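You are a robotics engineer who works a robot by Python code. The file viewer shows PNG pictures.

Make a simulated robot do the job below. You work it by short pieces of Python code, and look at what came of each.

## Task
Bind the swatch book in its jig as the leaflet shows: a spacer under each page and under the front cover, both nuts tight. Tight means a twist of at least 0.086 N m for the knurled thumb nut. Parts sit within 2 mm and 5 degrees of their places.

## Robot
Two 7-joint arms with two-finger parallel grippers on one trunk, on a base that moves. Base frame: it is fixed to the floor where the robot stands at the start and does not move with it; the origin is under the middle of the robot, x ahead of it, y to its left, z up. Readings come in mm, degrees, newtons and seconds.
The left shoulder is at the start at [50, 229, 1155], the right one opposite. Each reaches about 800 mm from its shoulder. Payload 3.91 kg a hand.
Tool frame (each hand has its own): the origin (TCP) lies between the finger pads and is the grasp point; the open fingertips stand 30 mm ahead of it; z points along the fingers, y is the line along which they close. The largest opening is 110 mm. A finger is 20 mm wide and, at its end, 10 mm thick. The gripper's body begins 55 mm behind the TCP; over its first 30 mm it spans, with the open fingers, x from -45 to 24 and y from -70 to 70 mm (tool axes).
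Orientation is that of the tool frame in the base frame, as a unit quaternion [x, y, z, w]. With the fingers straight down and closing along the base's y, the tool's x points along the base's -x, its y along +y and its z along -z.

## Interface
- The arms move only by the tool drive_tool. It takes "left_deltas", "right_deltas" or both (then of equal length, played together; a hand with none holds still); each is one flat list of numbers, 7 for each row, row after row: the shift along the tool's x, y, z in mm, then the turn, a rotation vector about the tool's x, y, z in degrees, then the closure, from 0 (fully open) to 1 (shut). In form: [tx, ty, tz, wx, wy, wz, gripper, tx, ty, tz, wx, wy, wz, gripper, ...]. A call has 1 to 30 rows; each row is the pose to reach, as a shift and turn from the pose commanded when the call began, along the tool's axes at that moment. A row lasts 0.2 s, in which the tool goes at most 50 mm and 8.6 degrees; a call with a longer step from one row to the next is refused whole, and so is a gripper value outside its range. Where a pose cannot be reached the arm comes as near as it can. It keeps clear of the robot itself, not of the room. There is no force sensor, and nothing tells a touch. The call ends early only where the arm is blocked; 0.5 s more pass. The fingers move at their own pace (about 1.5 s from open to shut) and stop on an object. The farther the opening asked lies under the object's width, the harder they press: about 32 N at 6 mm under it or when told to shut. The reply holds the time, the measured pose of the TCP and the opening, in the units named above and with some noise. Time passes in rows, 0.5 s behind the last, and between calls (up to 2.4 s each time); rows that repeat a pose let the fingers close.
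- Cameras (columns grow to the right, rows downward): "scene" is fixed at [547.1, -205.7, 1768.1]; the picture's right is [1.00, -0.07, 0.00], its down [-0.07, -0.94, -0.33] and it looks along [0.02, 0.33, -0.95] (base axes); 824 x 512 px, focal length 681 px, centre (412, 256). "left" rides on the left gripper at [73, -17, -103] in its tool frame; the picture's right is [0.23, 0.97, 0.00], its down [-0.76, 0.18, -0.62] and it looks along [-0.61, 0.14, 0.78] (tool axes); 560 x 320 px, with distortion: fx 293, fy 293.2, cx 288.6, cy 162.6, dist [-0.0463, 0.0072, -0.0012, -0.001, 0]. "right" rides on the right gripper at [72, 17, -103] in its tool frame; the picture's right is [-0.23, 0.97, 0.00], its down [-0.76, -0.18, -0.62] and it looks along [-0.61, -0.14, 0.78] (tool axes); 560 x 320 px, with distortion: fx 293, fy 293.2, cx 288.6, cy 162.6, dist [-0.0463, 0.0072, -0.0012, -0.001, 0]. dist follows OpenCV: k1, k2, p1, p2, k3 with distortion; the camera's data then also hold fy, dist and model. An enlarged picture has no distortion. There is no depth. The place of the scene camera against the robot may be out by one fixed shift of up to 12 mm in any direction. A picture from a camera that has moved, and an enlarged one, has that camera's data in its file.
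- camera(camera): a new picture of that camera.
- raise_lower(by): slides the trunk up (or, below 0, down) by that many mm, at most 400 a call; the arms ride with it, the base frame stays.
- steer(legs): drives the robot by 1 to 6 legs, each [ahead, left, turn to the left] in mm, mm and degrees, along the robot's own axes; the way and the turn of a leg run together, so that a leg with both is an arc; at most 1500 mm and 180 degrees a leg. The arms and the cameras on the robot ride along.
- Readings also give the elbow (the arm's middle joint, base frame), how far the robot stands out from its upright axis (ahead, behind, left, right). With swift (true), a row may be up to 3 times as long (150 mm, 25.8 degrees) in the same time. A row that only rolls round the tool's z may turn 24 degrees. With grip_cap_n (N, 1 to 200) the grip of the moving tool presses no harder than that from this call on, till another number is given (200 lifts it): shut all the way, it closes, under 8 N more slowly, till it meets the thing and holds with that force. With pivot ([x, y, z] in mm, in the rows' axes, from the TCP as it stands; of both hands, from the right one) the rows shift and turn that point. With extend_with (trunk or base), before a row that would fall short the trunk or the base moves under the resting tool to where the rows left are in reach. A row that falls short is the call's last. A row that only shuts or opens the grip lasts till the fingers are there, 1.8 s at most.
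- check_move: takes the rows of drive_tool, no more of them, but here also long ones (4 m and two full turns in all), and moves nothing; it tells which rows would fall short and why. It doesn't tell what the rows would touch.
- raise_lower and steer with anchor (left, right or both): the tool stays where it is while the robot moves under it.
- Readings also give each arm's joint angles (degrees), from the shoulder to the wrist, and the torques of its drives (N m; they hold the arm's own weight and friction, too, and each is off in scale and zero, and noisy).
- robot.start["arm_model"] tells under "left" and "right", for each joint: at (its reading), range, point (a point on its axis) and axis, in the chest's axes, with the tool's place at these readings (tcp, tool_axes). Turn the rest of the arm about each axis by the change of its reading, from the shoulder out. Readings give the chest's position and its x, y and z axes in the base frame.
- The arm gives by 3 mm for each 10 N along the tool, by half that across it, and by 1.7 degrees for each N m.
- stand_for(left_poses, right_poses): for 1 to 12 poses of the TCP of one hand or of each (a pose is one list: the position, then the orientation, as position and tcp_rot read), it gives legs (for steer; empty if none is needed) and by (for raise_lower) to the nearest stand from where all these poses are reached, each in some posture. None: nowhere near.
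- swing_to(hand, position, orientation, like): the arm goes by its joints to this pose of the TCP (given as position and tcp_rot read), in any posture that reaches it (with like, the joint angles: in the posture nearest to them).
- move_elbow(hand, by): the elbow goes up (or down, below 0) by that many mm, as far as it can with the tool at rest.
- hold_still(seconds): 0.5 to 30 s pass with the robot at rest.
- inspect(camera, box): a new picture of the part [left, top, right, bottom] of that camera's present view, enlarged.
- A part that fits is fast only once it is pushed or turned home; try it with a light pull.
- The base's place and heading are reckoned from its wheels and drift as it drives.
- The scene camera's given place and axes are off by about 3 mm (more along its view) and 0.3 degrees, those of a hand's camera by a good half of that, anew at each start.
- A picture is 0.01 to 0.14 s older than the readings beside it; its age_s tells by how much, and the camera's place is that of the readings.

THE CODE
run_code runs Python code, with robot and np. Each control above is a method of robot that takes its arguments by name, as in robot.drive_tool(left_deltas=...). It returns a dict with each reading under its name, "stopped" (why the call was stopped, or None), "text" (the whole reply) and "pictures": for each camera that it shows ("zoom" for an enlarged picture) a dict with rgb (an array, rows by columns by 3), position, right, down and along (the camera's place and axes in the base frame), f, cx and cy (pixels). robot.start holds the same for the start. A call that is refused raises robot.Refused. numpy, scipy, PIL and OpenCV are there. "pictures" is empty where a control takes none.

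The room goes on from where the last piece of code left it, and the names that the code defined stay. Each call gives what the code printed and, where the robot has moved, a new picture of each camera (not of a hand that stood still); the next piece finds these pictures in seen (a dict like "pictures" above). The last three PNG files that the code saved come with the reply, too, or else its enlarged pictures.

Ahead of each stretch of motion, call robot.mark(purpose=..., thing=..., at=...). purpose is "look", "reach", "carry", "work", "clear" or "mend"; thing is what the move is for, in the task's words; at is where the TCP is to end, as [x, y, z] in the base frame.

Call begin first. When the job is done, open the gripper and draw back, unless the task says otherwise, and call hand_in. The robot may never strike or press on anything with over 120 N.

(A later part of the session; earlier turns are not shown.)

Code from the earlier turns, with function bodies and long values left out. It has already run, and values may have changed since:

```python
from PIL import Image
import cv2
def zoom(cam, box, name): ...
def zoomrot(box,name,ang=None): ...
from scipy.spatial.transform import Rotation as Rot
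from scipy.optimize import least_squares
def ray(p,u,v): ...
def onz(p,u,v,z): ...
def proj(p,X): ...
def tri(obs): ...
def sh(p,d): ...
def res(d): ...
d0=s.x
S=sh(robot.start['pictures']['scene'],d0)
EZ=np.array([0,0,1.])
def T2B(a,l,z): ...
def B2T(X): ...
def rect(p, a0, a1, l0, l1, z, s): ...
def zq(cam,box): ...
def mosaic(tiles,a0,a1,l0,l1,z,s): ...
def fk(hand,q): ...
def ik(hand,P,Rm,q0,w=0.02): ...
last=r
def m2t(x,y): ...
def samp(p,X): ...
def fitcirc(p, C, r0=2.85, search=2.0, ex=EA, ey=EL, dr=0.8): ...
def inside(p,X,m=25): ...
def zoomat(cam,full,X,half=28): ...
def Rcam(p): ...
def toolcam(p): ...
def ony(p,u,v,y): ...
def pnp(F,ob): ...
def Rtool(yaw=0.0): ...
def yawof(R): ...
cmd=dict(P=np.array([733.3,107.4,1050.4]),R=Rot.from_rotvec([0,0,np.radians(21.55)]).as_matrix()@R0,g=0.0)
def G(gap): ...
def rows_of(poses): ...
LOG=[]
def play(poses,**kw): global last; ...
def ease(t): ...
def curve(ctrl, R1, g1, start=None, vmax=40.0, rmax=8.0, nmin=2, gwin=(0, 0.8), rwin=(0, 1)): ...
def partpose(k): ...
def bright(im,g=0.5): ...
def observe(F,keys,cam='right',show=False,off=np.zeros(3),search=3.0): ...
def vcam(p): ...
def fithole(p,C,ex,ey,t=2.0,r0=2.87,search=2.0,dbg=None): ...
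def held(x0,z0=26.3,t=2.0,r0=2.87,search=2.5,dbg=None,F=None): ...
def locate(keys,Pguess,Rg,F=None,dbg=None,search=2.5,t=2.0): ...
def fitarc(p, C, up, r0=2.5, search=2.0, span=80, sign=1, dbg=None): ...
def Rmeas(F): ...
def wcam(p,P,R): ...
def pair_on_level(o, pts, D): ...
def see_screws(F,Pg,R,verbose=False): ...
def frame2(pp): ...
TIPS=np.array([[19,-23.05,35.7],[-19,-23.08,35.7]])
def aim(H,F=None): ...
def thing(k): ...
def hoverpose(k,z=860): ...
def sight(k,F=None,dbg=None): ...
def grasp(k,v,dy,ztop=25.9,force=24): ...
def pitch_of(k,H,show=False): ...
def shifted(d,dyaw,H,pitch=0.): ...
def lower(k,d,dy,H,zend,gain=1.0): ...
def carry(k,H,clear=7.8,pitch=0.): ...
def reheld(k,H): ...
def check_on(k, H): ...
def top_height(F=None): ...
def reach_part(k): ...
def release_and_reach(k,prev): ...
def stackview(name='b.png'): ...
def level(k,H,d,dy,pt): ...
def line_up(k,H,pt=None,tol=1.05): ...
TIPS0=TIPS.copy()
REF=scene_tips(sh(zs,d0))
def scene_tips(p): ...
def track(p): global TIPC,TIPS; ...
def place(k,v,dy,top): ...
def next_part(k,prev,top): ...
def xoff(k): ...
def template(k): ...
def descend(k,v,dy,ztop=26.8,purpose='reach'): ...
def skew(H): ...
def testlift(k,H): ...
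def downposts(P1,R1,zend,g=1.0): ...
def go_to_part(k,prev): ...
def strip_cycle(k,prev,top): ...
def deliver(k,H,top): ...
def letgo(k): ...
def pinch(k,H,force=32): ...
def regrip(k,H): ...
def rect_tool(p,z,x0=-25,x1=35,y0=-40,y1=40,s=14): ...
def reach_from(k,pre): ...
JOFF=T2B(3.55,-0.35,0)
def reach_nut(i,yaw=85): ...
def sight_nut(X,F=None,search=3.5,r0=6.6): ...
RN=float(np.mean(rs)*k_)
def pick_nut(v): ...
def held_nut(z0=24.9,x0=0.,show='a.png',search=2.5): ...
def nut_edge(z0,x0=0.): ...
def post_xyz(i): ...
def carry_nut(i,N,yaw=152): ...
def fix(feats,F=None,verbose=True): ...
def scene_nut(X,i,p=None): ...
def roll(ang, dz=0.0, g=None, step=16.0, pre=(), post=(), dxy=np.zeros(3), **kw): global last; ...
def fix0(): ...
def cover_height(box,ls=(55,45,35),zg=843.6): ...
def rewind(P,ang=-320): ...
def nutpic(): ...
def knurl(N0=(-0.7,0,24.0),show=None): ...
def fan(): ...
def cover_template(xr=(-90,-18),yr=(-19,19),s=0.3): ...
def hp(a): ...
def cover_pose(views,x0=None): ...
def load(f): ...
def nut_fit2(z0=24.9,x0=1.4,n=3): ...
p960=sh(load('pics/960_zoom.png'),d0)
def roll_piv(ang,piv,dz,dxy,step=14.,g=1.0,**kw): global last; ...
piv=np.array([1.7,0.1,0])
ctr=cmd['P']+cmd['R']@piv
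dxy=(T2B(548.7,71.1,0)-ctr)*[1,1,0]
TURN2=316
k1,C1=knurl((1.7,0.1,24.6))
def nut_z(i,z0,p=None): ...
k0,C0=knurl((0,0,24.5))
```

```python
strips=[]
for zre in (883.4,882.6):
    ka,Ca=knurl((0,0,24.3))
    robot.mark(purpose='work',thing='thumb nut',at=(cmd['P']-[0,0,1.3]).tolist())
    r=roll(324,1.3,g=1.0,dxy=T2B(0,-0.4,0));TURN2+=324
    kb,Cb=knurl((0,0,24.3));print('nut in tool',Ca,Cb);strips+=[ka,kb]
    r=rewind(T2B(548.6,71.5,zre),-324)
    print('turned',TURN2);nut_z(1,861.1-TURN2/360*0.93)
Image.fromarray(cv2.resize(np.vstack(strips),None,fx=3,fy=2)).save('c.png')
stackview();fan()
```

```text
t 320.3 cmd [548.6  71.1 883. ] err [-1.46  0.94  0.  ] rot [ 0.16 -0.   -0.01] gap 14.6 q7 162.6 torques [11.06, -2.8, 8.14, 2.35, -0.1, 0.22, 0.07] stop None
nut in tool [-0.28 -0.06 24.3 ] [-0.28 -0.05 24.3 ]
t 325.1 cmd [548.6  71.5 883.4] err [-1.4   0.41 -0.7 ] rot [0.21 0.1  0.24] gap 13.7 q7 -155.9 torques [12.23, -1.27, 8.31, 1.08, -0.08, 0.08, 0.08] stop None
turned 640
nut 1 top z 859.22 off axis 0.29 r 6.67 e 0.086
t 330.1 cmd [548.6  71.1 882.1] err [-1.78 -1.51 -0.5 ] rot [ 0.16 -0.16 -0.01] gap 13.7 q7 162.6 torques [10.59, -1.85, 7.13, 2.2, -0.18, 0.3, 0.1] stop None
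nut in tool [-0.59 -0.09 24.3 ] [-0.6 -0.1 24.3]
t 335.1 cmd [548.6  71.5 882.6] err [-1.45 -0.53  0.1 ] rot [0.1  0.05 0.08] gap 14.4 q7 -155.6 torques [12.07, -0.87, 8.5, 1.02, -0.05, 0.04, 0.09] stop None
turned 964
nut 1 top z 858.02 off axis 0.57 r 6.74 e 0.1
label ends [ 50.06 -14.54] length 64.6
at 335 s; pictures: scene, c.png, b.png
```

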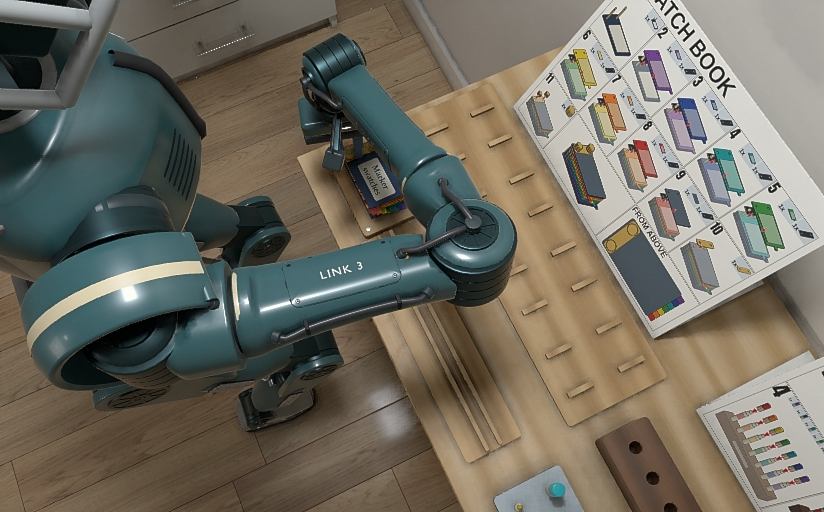

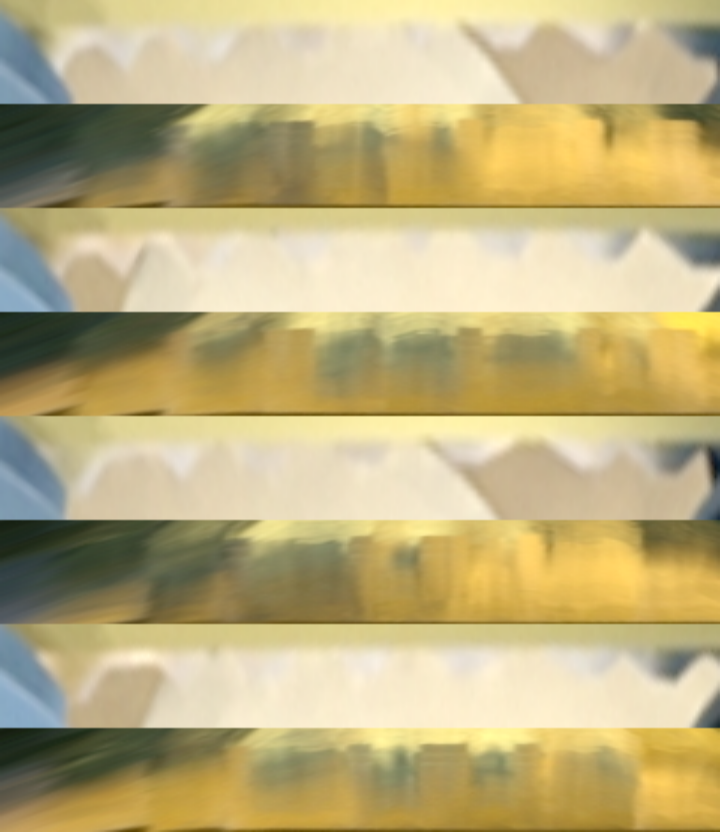

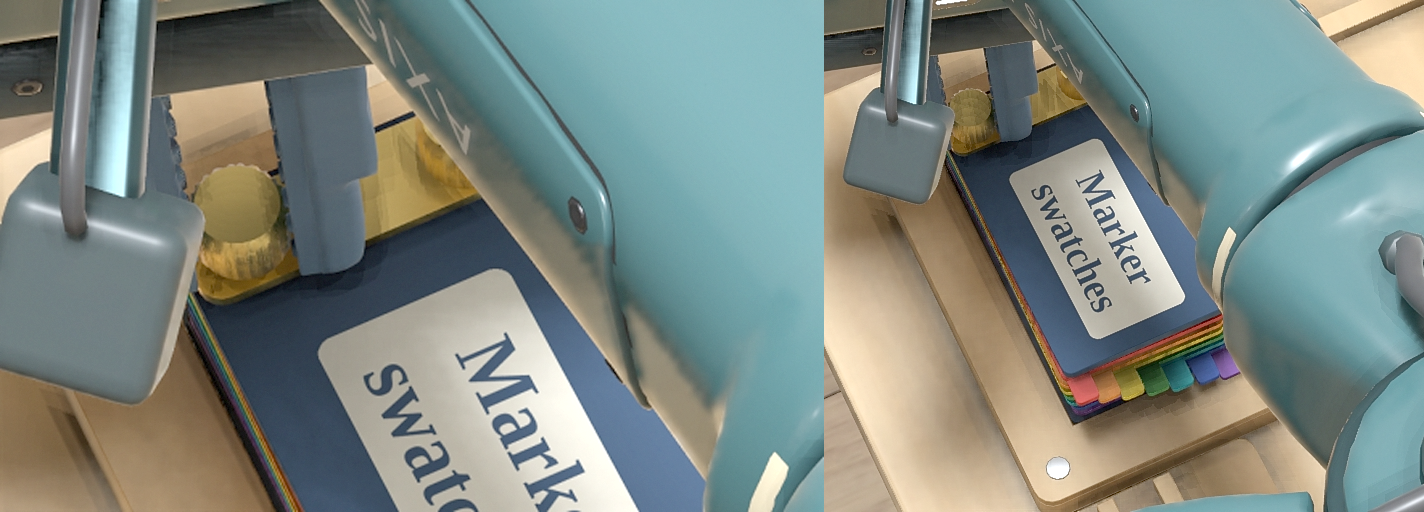

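```python
p961=sh(load('pics/961_zoom.png'),d0)
x=cover_pose([(p961,(-85,-12))],[0,0,0,-0.7,4.5,0.3])
zs=sh(zq('scene',[345,150,425,215]),d0)
x=cover_pose([(zs,(-85,-12))],[0,0,0,-0.7,4.5,0.3])
F=robot.camera(camera='right')['pictures']['right']
zh=zq('right',[130,0,380,165])
Image.fromarray(cv2.resize(bright(zh['rgb'],0.7),None,fx=2,fy=2)).save('a.png')
Image.fromarray(bright(zs['rgb'],0.7)).save('c.png')
```

```text
holes at [570.68  70.35 843.11] yaw -0.69 tail up 4.47 roll 0.31 middle [570.19  28.48 846.39] rms 0.03
holes at [570.23  70.24 842.81] yaw 0.23 tail up 4.68 roll 0.41 middle [570.41  28.38 846.24] rms 0.1
at 335 s; pictures: a.png, c.png
```

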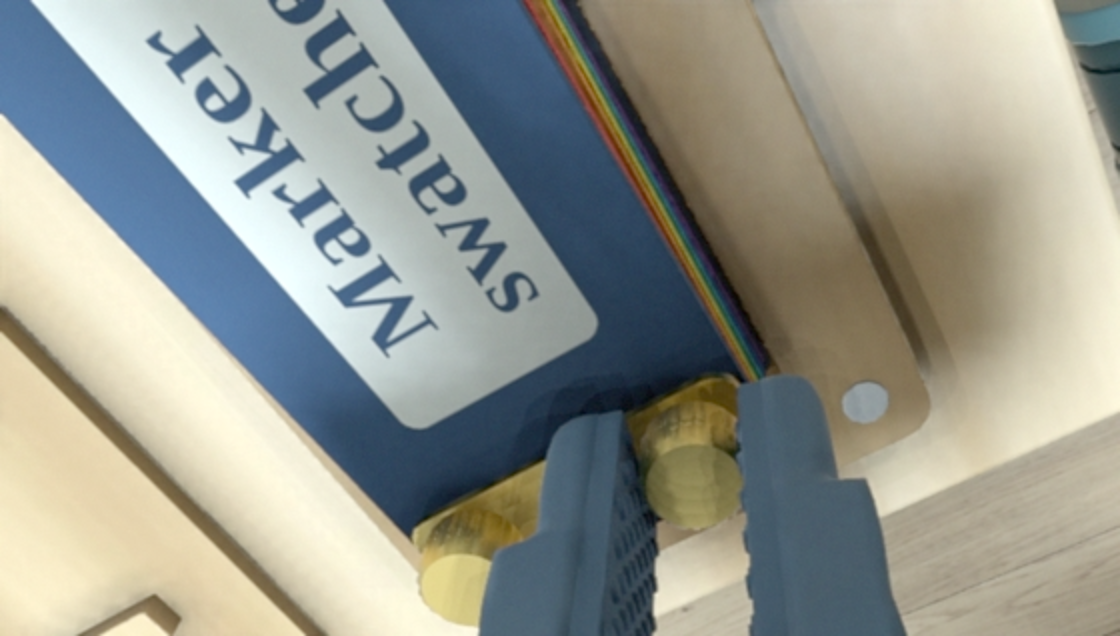

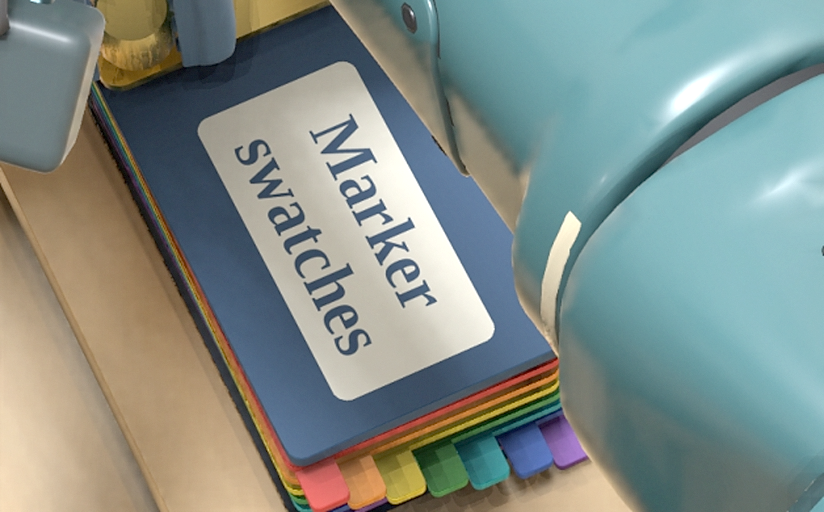

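```python
ka,Ca=knurl((0,0,24.3))
robot.mark(purpose='work',thing='thumb nut',at=(cmd['P']-[0,0,1.0]).tolist())
r=roll(324,1.0,g=1.0,dxy=T2B(0.5,-0.4,0));TURN2+=324
kb,Cb=knurl((0,0,24.3));print('nut in tool',Ca,Cb)
zh=zq('right',[130,0,380,165])
r=rewind(T2B(549.0,71.4,882.2),-324)
print('turned',TURN2);nut_z(1,861.1-TURN2/360*0.93)
Image.fromarray(cv2.resize(np.vstack([ka,kb]),None,fx=3,fy=2)).save('c.png')
stackview();fan()
zs=sh(zq('scene',[345,150,425,215]),d0)
x=cover_pose([(zs,(-85,-12))],[0,0,0,-0.3,4.5,0.3])
Image.fromarray(cv2.resize(bright(zh['rgb'],0.7),None,fx=2,fy=2)).save('a.png')
```

```text
t 340.0 cmd [549.1  71.1 881.6] err [-0.64  0.74  0.5 ] rot [ 0.08  0.08 -0.12] gap 14.4 q7 162.7 torques [11.17, -2.5, 8.45, 2.28, -0.19, 0.28, 0.1] stop None
nut in tool [-0.    0.02 24.3 ] [-0.08 -0.   24.3 ]
t 345.1 cmd [549.   71.4 882.2] err [-0.51 -0.86 -0.3 ] rot [-0.1  -0.05  0.24] gap 14.2 q7 -156.0 torques [11.9, -1.09, 8.45, 1.07, -0.17, 0.13, 0.12] stop None
turned 1288
nut 1 top z 858.21 off axis 0.03 r 6.73 e 0.081
label ends [ 50.22 -14.36] length 64.58
holes at [570.95  70.33 843.01] yaw -0.05 tail up 4.66 roll 0.67 middle [570.93  28.47 846.42] rms 0.11
at 346 s; pictures: scene, c.png, b.png, a.png
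```

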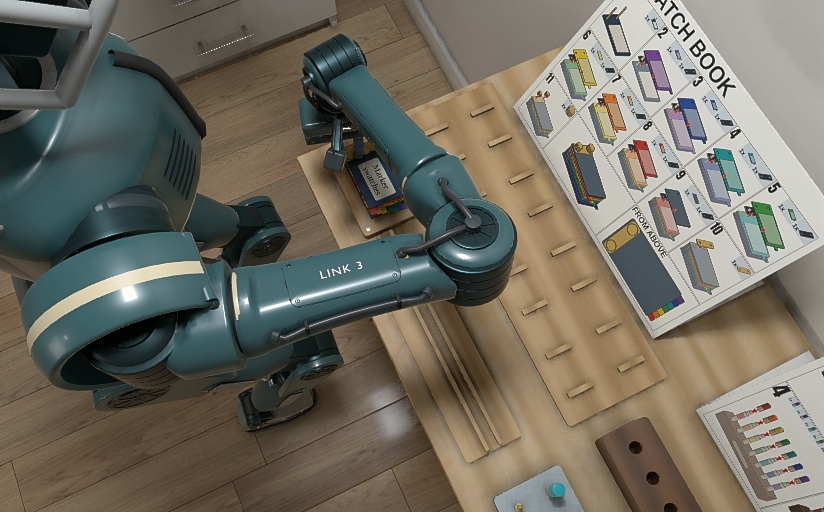

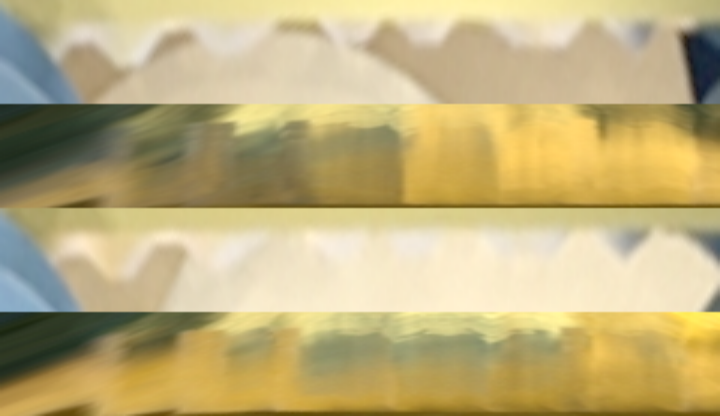

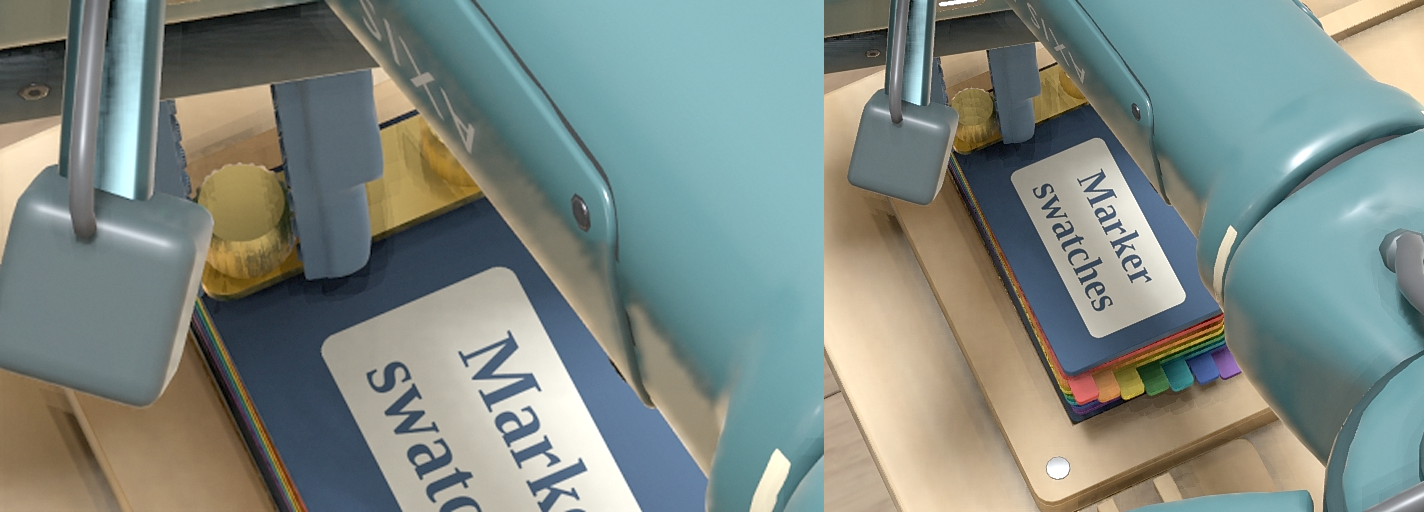

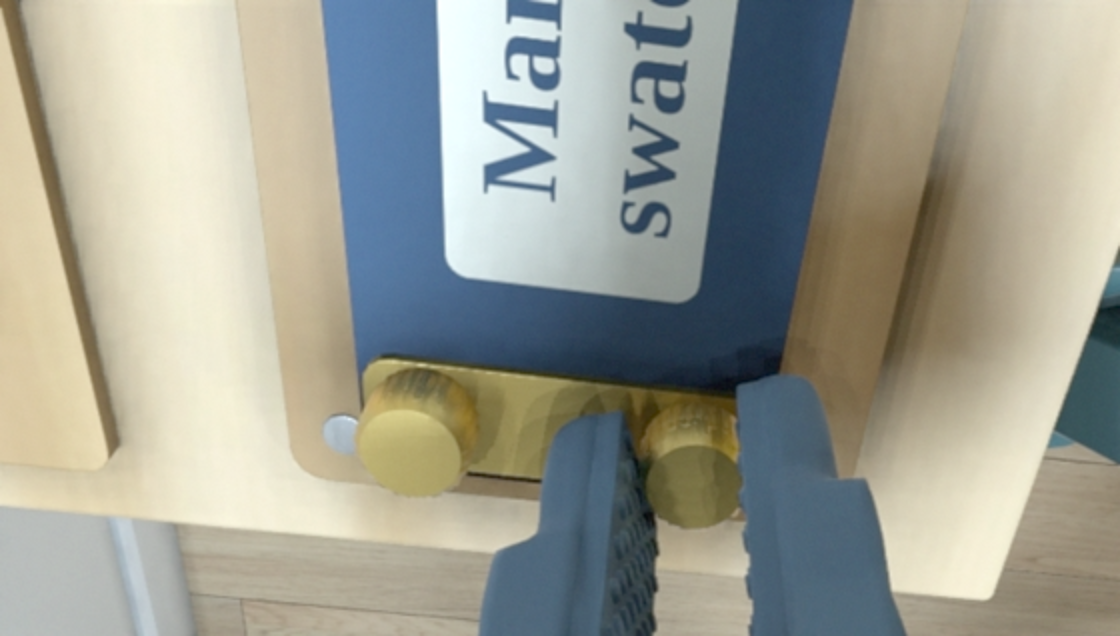

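```python
ka,Ca=knurl((0,0,24.3))
robot.mark(purpose='work',thing='thumb nut',at=(cmd['P']-[0,0,0.9]).tolist())
r=roll(234,0.9,g=1.0,dxy=T2B(0,-0.4,0));TURN2+=234
kb,Cb=knurl((0,0,24.3));print('nut in tool',Ca,Cb,'turned',TURN2)
zh=zq('right',[130,0,520,225])
Image.fromarray(cv2.resize(np.vstack([ka,kb]),None,fx=3,fy=2)).save('c.png')
stackview();fan()
zs=sh(zq('scene',[345,150,425,215]),d0)
x=cover_pose([(zs,(-85,-12))],[0,0,0,-0.3,4.5,0.3])
Image.fromarray(cv2.resize(bright(zh['rgb'],0.7),None,fx=2,fy=2)).save('a.png')
```

```text
t 349.1 cmd [549.   71.  881.3] err [-0.09 -0.2   0.3 ] rot [ 0.23  0.11 -0.02] gap 14.1 q7 75.4 torques [11.94, 0.35, 8.49, 1.68, -0.26, 0.45, 0.06] stop None
nut in tool [-1.06 -0.03 24.3 ] [-0.86 -0.03 24.3 ] turned 1522
label ends [ 50.26 -14.56] length 64.82
holes at [571.04  69.84 844.36] yaw -0.23 tail up 4.29 roll -0.13 middle [570.86  27.95 847.5 ] rms 0.82
at 349 s; pictures: scene, right, c.png, b.png, a.png
```

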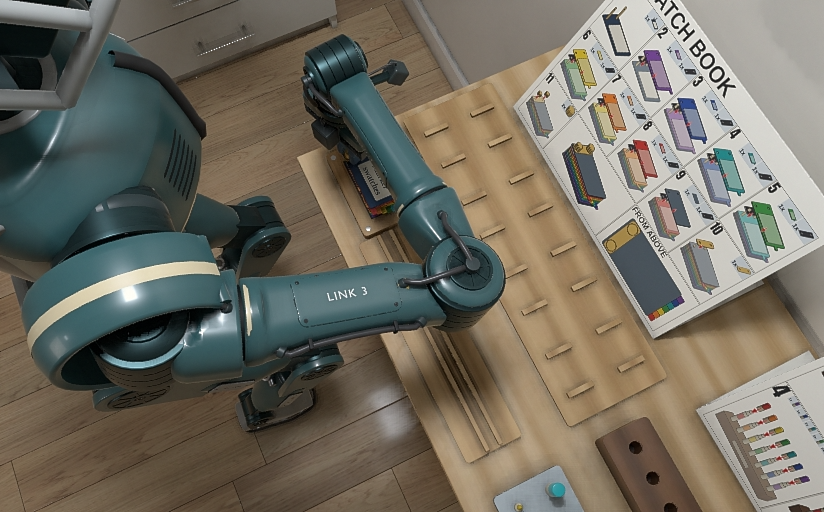

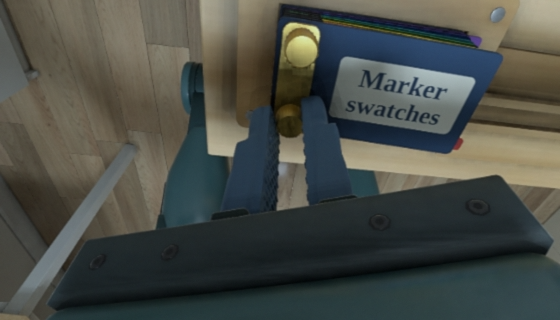

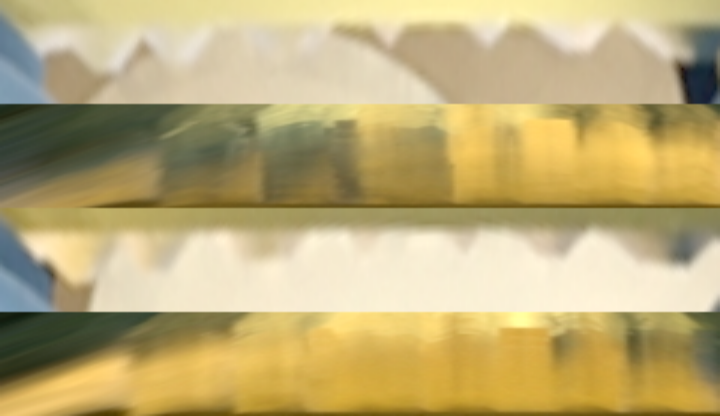

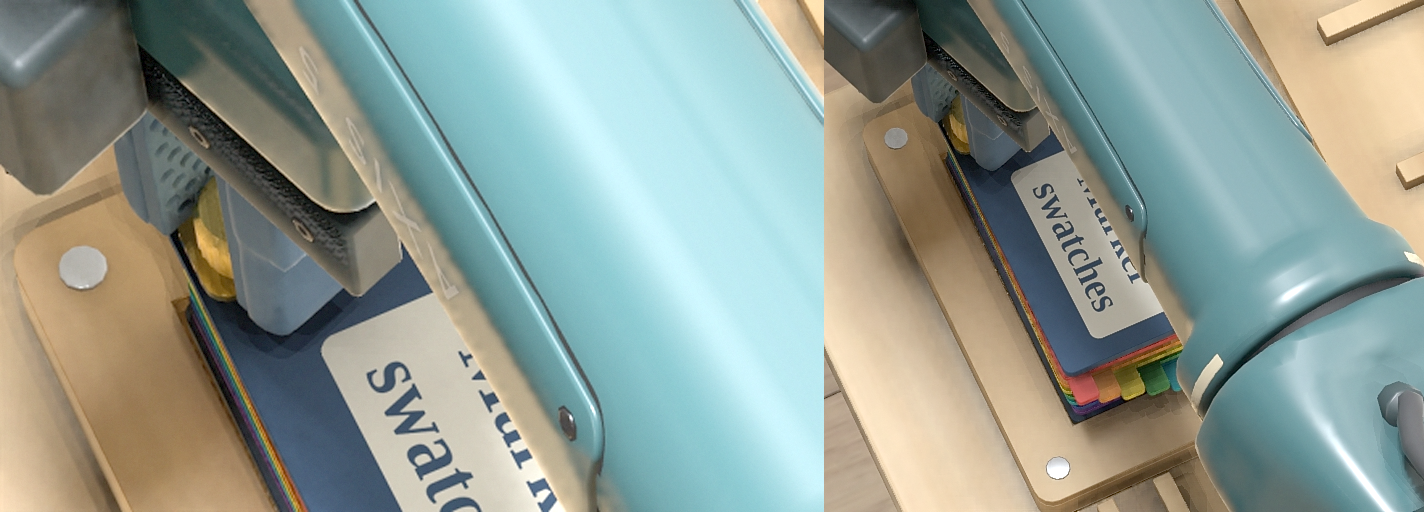

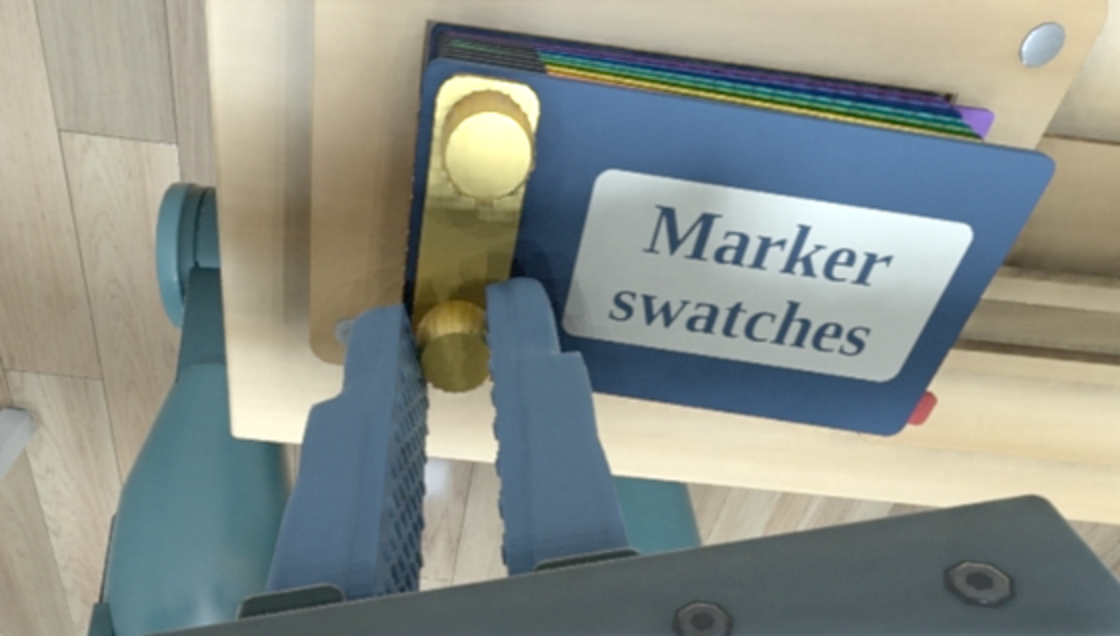

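```python
def cover_pose2(views,x0):
    T=[cover_template(xr,yr) for _,xr,yr in views];T=[(g,hp(t)) for g,t in T]
    def pose(x): return T2B(571+x[0],70+x[1],843.6+x[2]),Rtool(x[3])@Rot.from_rotvec(np.radians([x[5],-x[4],0])).as_matrix()
    def f(x):
        c,R=pose(x);return np.concatenate([(hp(samp(v[0],c+g[...,:1]*R[:,0]+g[...,1:]*R[:,1]).mean(-1))-t).ravel() for v,(g,t) in zip(views,T)])
    s=least_squares(f,np.array(x0,float)+1e-3,x_scale=1.0,jac='3-point',max_nfev=60)
    c,R=pose(s.x)
    print('holes at',B2T(c),'yaw',s.x[3].round(2),'tail up',s.x[4].round(2),'roll',s.x[5].round(2),'middle',B2T(c-42*R[:,0]),'rms',np.sqrt(np.mean(s.fun**2)).round(2));return s.x
print(B2T(Rtool(0)[:,1]))
for p_ in (p961,zs):
    for yr in ((-19,0),(0,19)):
        print(yr,end=' ');cover_pose2([(p_,(-90,-17),yr)],[0,0.3,-0.6,-0.3,4.6,0.3])
F=robot.camera(camera='right')['pictures']['right'];R=Rmeas(F);Pg=cmd['P']+JOFF
zh=wcam(zq('right',[315,25,495,150]),Pg,R)
cover_pose2([(zh,(-90,-17),(-19,19))],[0,0.3,-0.6,-0.3,4.6,0.3])
zh2=wcam(zq('right',[315,25,495,150]),Pg,cmd['R'])
cover_pose2([(zh2,(-90,-17),(-19,19))],[0,0.3,-0.6,-0.3,4.6,0.3])
z3=zq('right',[265,0,385,68])
Image.fromarray(cv2.resize(bright(z3['rgb'],0.6),None,fx=2,fy=2)).save('a.png')
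```

```text
[1. 0. 0.]
(-19, 0) holes at [570.72  70.45 842.93] yaw -0.69 tail up 4.46 roll 0.3 middle [570.22  28.58 846.19] rms 0.02
(0, 19) holes at [570.72  70.46 842.9 ] yaw -0.7 tail up 4.45 roll 0.31 middle [570.22  28.59 846.16] rms 0.02
(-19, 0) holes at [570.98  70.44 843.1 ] yaw -0.03 tail up 4.22 roll 0.37 middle [570.98  28.55 846.19] rms 0.11
(0, 19) holes at [572.19  69.76 843.93] yaw -1.22 tail up 4.43 roll -6.46 middle [571.12  27.89 847.17] rms 1.16
holes at [570.36  70.76 843.43] yaw -0.04 tail up 4.6 roll 0.45 middle [570.34  28.89 846.8 ] rms 0.2
holes at [570.51  70.58 843.52] yaw -0.27 tail up 4.77 roll 0.23 middle [570.32  28.72 847.01] rms 0.2
at 349 s; pictures: a.png
```

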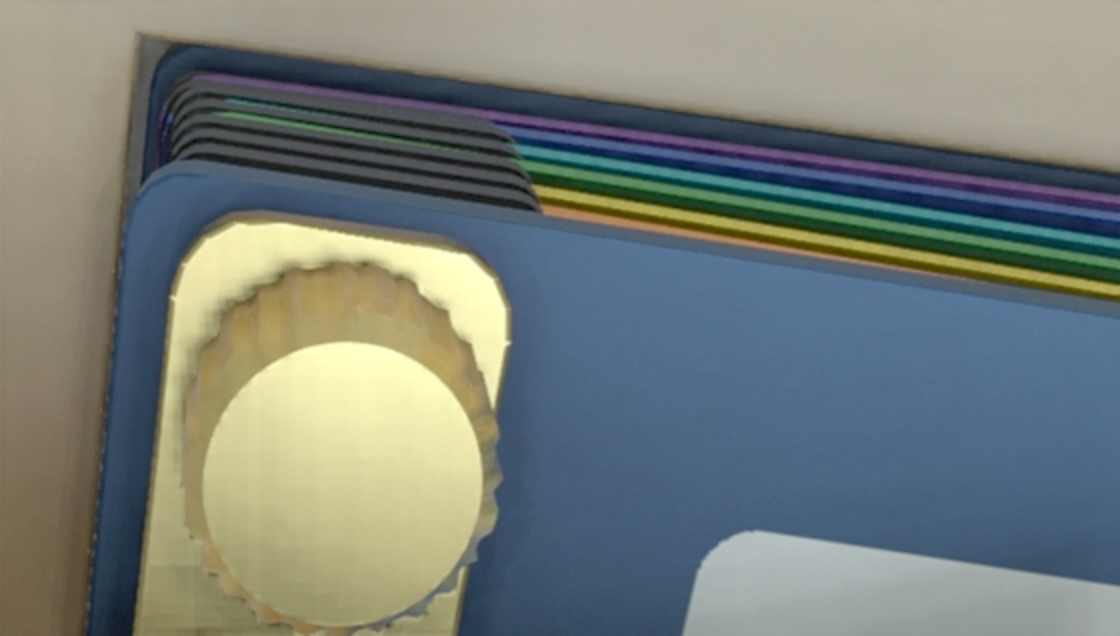

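```python
ka,Ca=knurl((-0.9,0,24.3))
robot.mark(purpose='work',thing='thumb nut',at=(cmd['P']-[0,0,0.4]).tolist())
r=roll(88,0.4,g=1.0,step=10);TURN2+=88
kb,Cb=knurl((-0.9,0,24.3));print('nut in tool',Ca,Cb,'turned',TURN2)
Image.fromarray(cv2.resize(np.vstack([ka[:52],kb[:52],ka[52:],kb[52:]]),None,fx=4,fy=2)).save('c.png')
stackview()
F=robot.camera(camera='right')['pictures']['right'];R=Rmeas(F);Pg=cmd['P']+JOFF
zh=wcam(zq('right',[170,0,350,105]),Pg,R)
cover_pose2([(zh,(-50,-17),(-19,19))],[0,0.3,-0.6,-0.3,4.6,0.3])
zs=sh(zq('scene',[345,150,425,215]),d0)
Image.fromarray(bright(zs['rgb'],0.7)).save('a.png')
```

```text
t 351.5 cmd [549.   71.  880.9] err [-0.57 -1.4  -0.4 ] rot [ 0.   -0.16 -0.27] gap 14.1 q7 161.1 torques [11.14, -1.09, 7.43, 2.53, -0.18, 0.07, 0.07] stop None
nut in tool [-0.86 -0.03 24.3 ] [-1.42 -0.08 24.3 ] turned 1610
holes at [570.3   66.87 861.8 ] yaw 3.17 tail up -14.77 roll 11.8 middle [571.44  26.26 851.17] rms 0.86
at 355 s; pictures: scene, right, c.png, b.png, a.png
```

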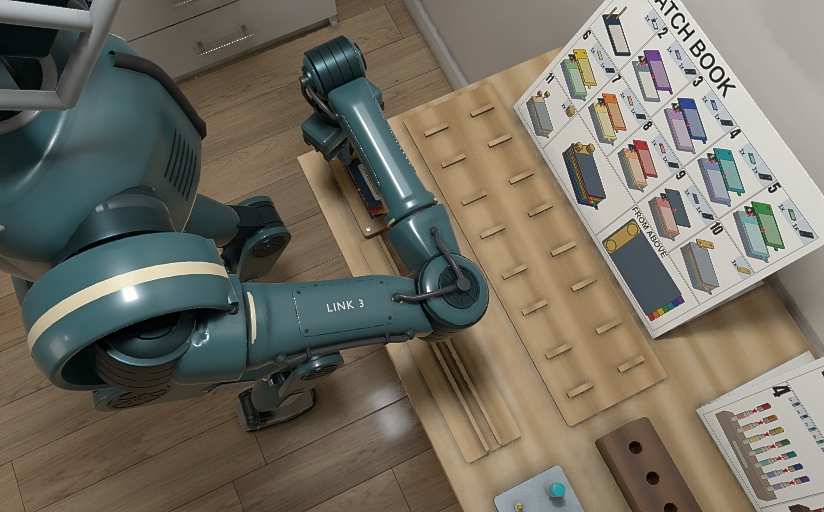

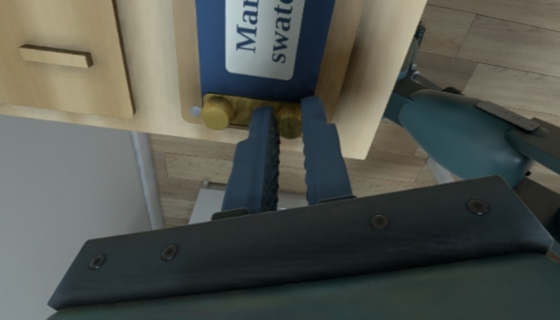

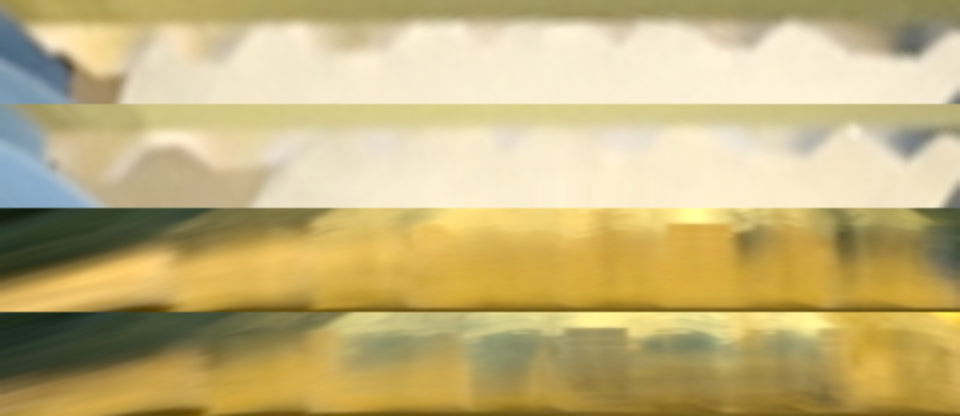

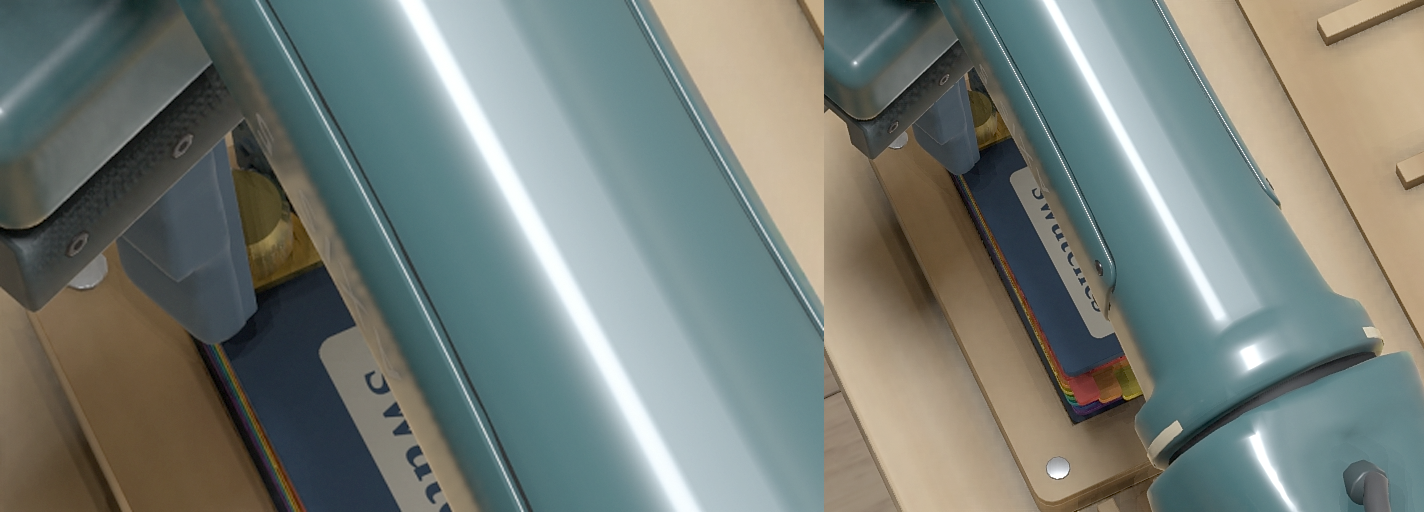

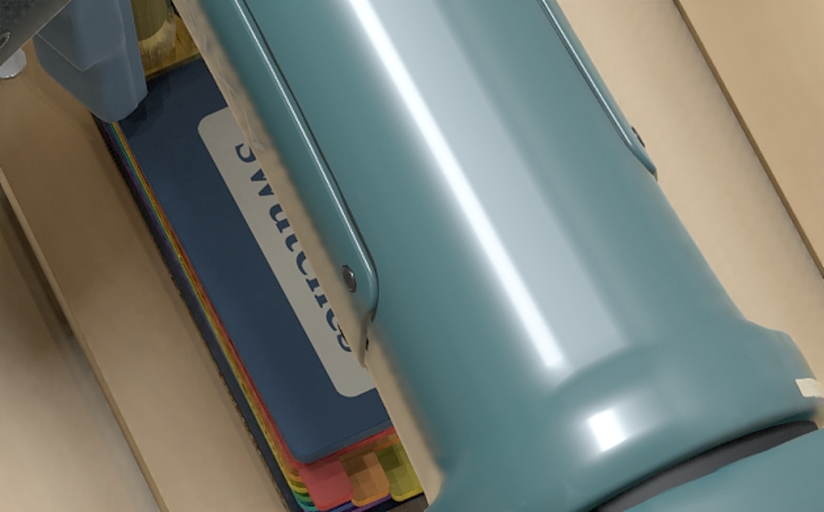

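```python
kc,Cc=knurl((-1.4,0,24.3));print(Cc)
N2c=nut_fit2(24.0,-1.3,1)
r_=robot.camera(camera='right');print(r_.get('right_joint torques'),r_.get('time_s'))
za=zq('right',[258,98,322,140])
F=r_['pictures']['right'];R=Rmeas(F);Pg=cmd['P']+JOFF;W=wcam(F,Pg,R)
for i in (0,1):
    X=post_xyz(i).copy();X[2]=856.8
    z=wcam(zoomat('right',W,X),Pg,R);C,rr,e,_=fitcirc(z,X,r0=RN,search=3.0,dr=0.4)
    Cs=W['position']+(C-W['position'])*RN/rr
    print(i,B2T(C),round(rr,3),round(e,3),'by size',B2T(Cs))
Image.fromarray(cv2.resize(np.vstack([ka[:52],kb[:52],kc[:52]]),None,fx=4,fy=2)).save('c.png')
Image.fromarray(cv2.resize(bright(za['rgb'],0.6),None,fx=2,fy=2)).save('a.png')
zb=zq('right',[185,75,325,155])
Image.fromarray(cv2.resize(bright(zb['rgb'],0.6),None,fx=2,fy=2)).save('b.png')
```

```text
[-1.66 -0.09 24.3 ]
[-1.48 -0.04  6.59] med 0.012 by size [-1.38 -0.02 23.83] cam z 984.1
None None
0 [590.15  72.29 856.8 ] 6.602 0.022 by size [590.07  72.06 857.17]
1 [552.1   72.14 856.8 ] 6.594 0.02 by size [552.13  72.01 857.01]
at 355 s; pictures: c.png, a.png, b.png
```

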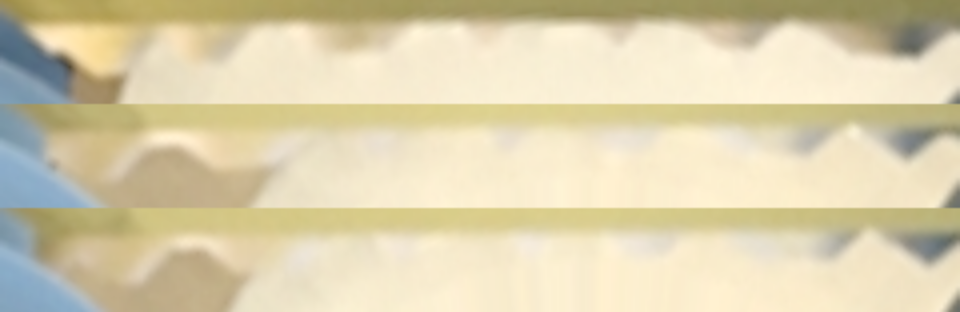

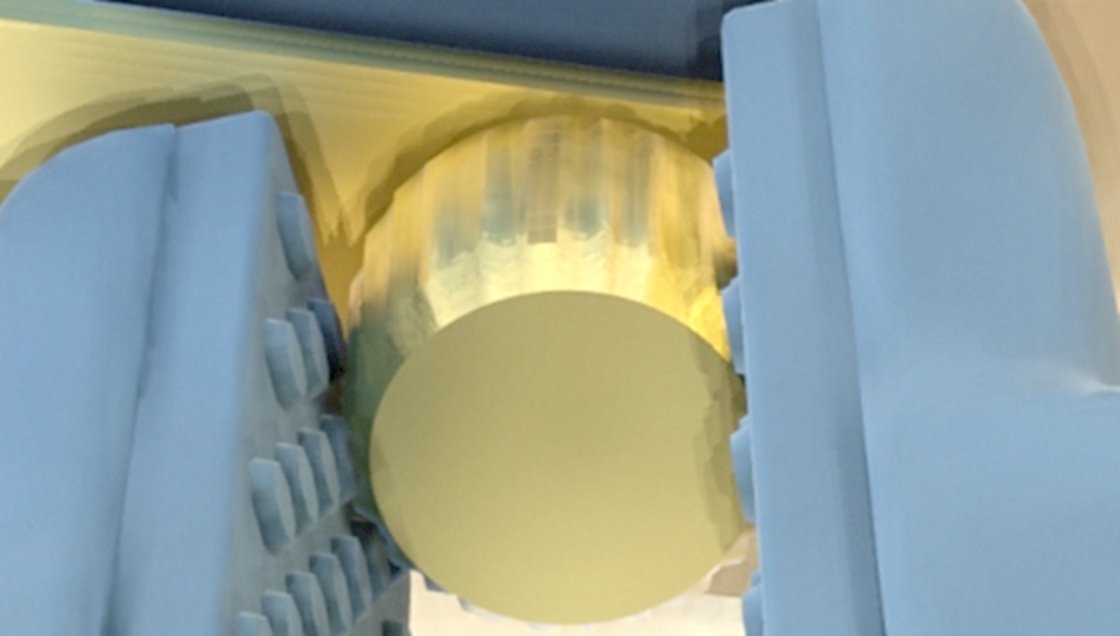

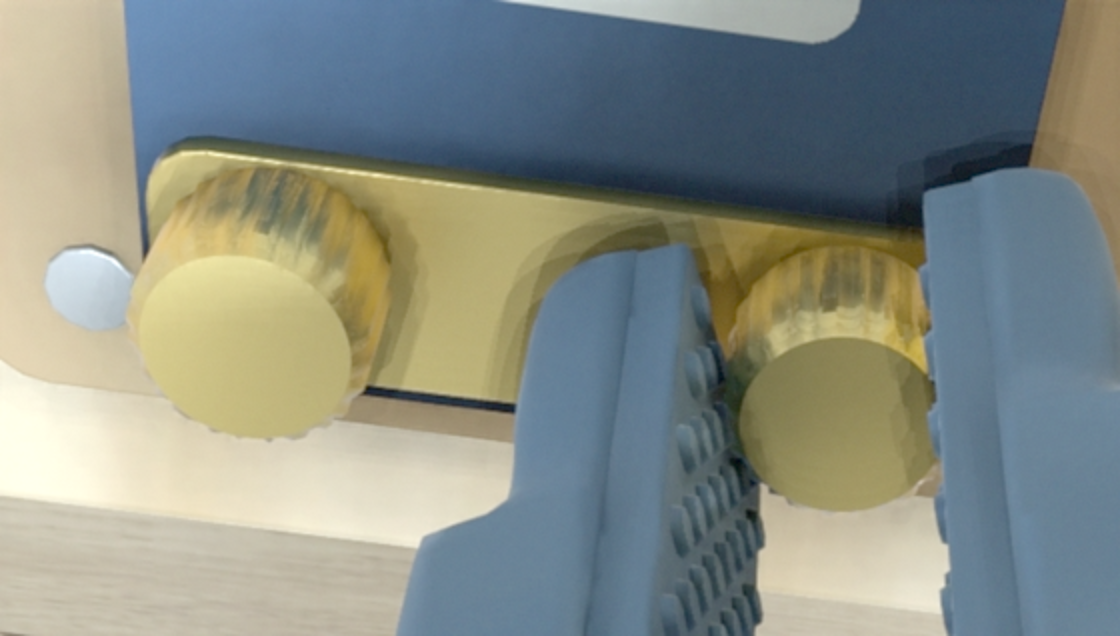

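```python
Pn=T2B(548.8,70.8,881.3);robot.mark(purpose='work',thing='thumb nut',at=Pn.tolist())
dP=Pn-cmd['P']
r=roll(-110,-dP[2],g=G(23),step=20,pre=(G(23),),post=(1.0,),dxy=dP*[1,1,0],grip_cap_n=28)
ka,Ca=knurl((-0.5,0,24.3));print(Ca)
def tilt():
    F=robot.camera(camera='right')['pictures']['right'];R=Rmeas(F);Pg=cmd['P']+JOFF;W=wcam(F,Pg,R)
    c=T2B(571,70.3,843.2);uv=proj(W,np.array([c+T2B(a,l,-l*0.08) for a in (-21,21) for l in (-15,-92)]))
    lo=uv.min(0)-3;hi=uv.max(0)+3;box=[max(0,lo[0]),max(0,lo[1]),min(560,hi[0]),min(320,hi[1])]
    zh=wcam(zq('right',box),Pg,R)
    print('hand ',end='');cover_pose2([(zh,(-90,-17),(-19,19))],[0,0.3,-0.6,-0.3,4.6,0.3])
    zs=sh(zq('scene',[345,150,425,215]),d0)
    print('scene ',end='');cover_pose2([(zs,(-90,-17),(-19,-3))],[0,0.3,-0.6,-0.3,4.6,0.3])
    Image.fromarray(np.hstack([cv2.resize(bright(zh['rgb'],0.7),(824,512)),bright(zs['rgb'],0.7)])).save('a.png')
tilt()
```

```text
t 358.1 cmd [548.8  70.8 881.3] err [-0.61 -1.   -0.6 ] rot [ 0.13 -0.09  0.16] gap 14.6 q7 54.0 torques [12.1, -0.79, 8.25, 1.7, -0.15, 0.04, 0.05] stop None
[ 0.06 -0.05 24.3 ]
hand holes at [571.16  71.08 843.66] yaw 0.27 tail up 4.84 roll 0.29 middle [571.36  29.23 847.21] rms 0.25
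scene holes at [570.73  70.26 842.81] yaw 0.38 tail up 4.62 roll 0.1 middle [571.    28.4  846.19] rms 0.11
at 361 s; pictures: scene, right, a.png
```

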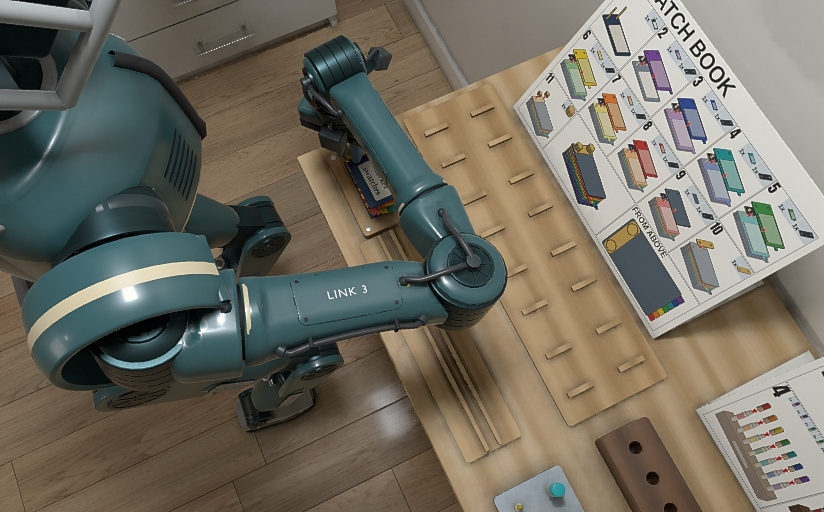

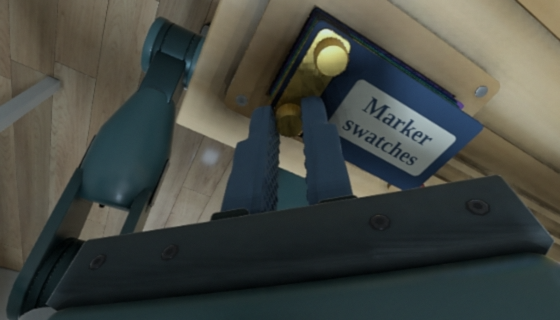

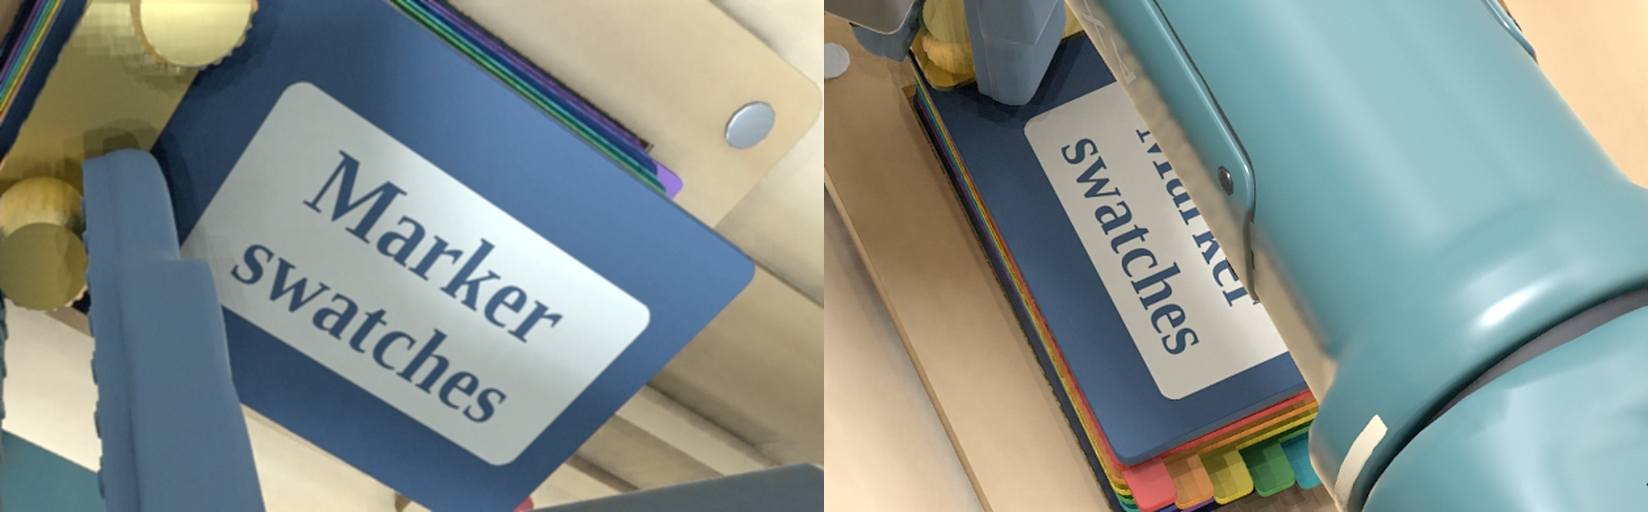

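```python
robot.mark(purpose='work',thing='thumb nut',at=(cmd['P']-[0,0,0.3]).tolist())
r=roll(24,0.3,g=1.0,step=7);TURN2+=24
kb,Cb=knurl((0,0,24.3));print('nut in tool',Ca,Cb,'turned',TURN2)
Image.fromarray(cv2.resize(np.vstack([ka[:52],kb[:52],ka[52:],kb[52:]]),None,fx=4,fy=2)).save('c.png')
tilt()
```

```text
t 362.4 cmd [548.8  70.8 881. ] err [-0.46 -0.63 -0.3 ] rot [ 0.23 -0.12 -0.08] gap 14.5 q7 77.6 torques [11.79, -1.32, 8.83, 1.59, -0.16, 0.18, 0.1] stop None
nut in tool [ 0.06 -0.05 24.3 ] [-0.01 -0.05 24.3 ] turned 1634
hand holes at [571.15  70.83 843.44] yaw -0.07 tail up 4.49 roll 0.67 middle [571.12  28.96 846.73] rms 0.19
scene holes at [571.17  70.33 843.13] yaw -0.13 tail up 4.19 roll 0.37 middle [571.09  28.44 846.2 ] rms 0.1
at 362 s; pictures: scene, right, c.png, a.png
```

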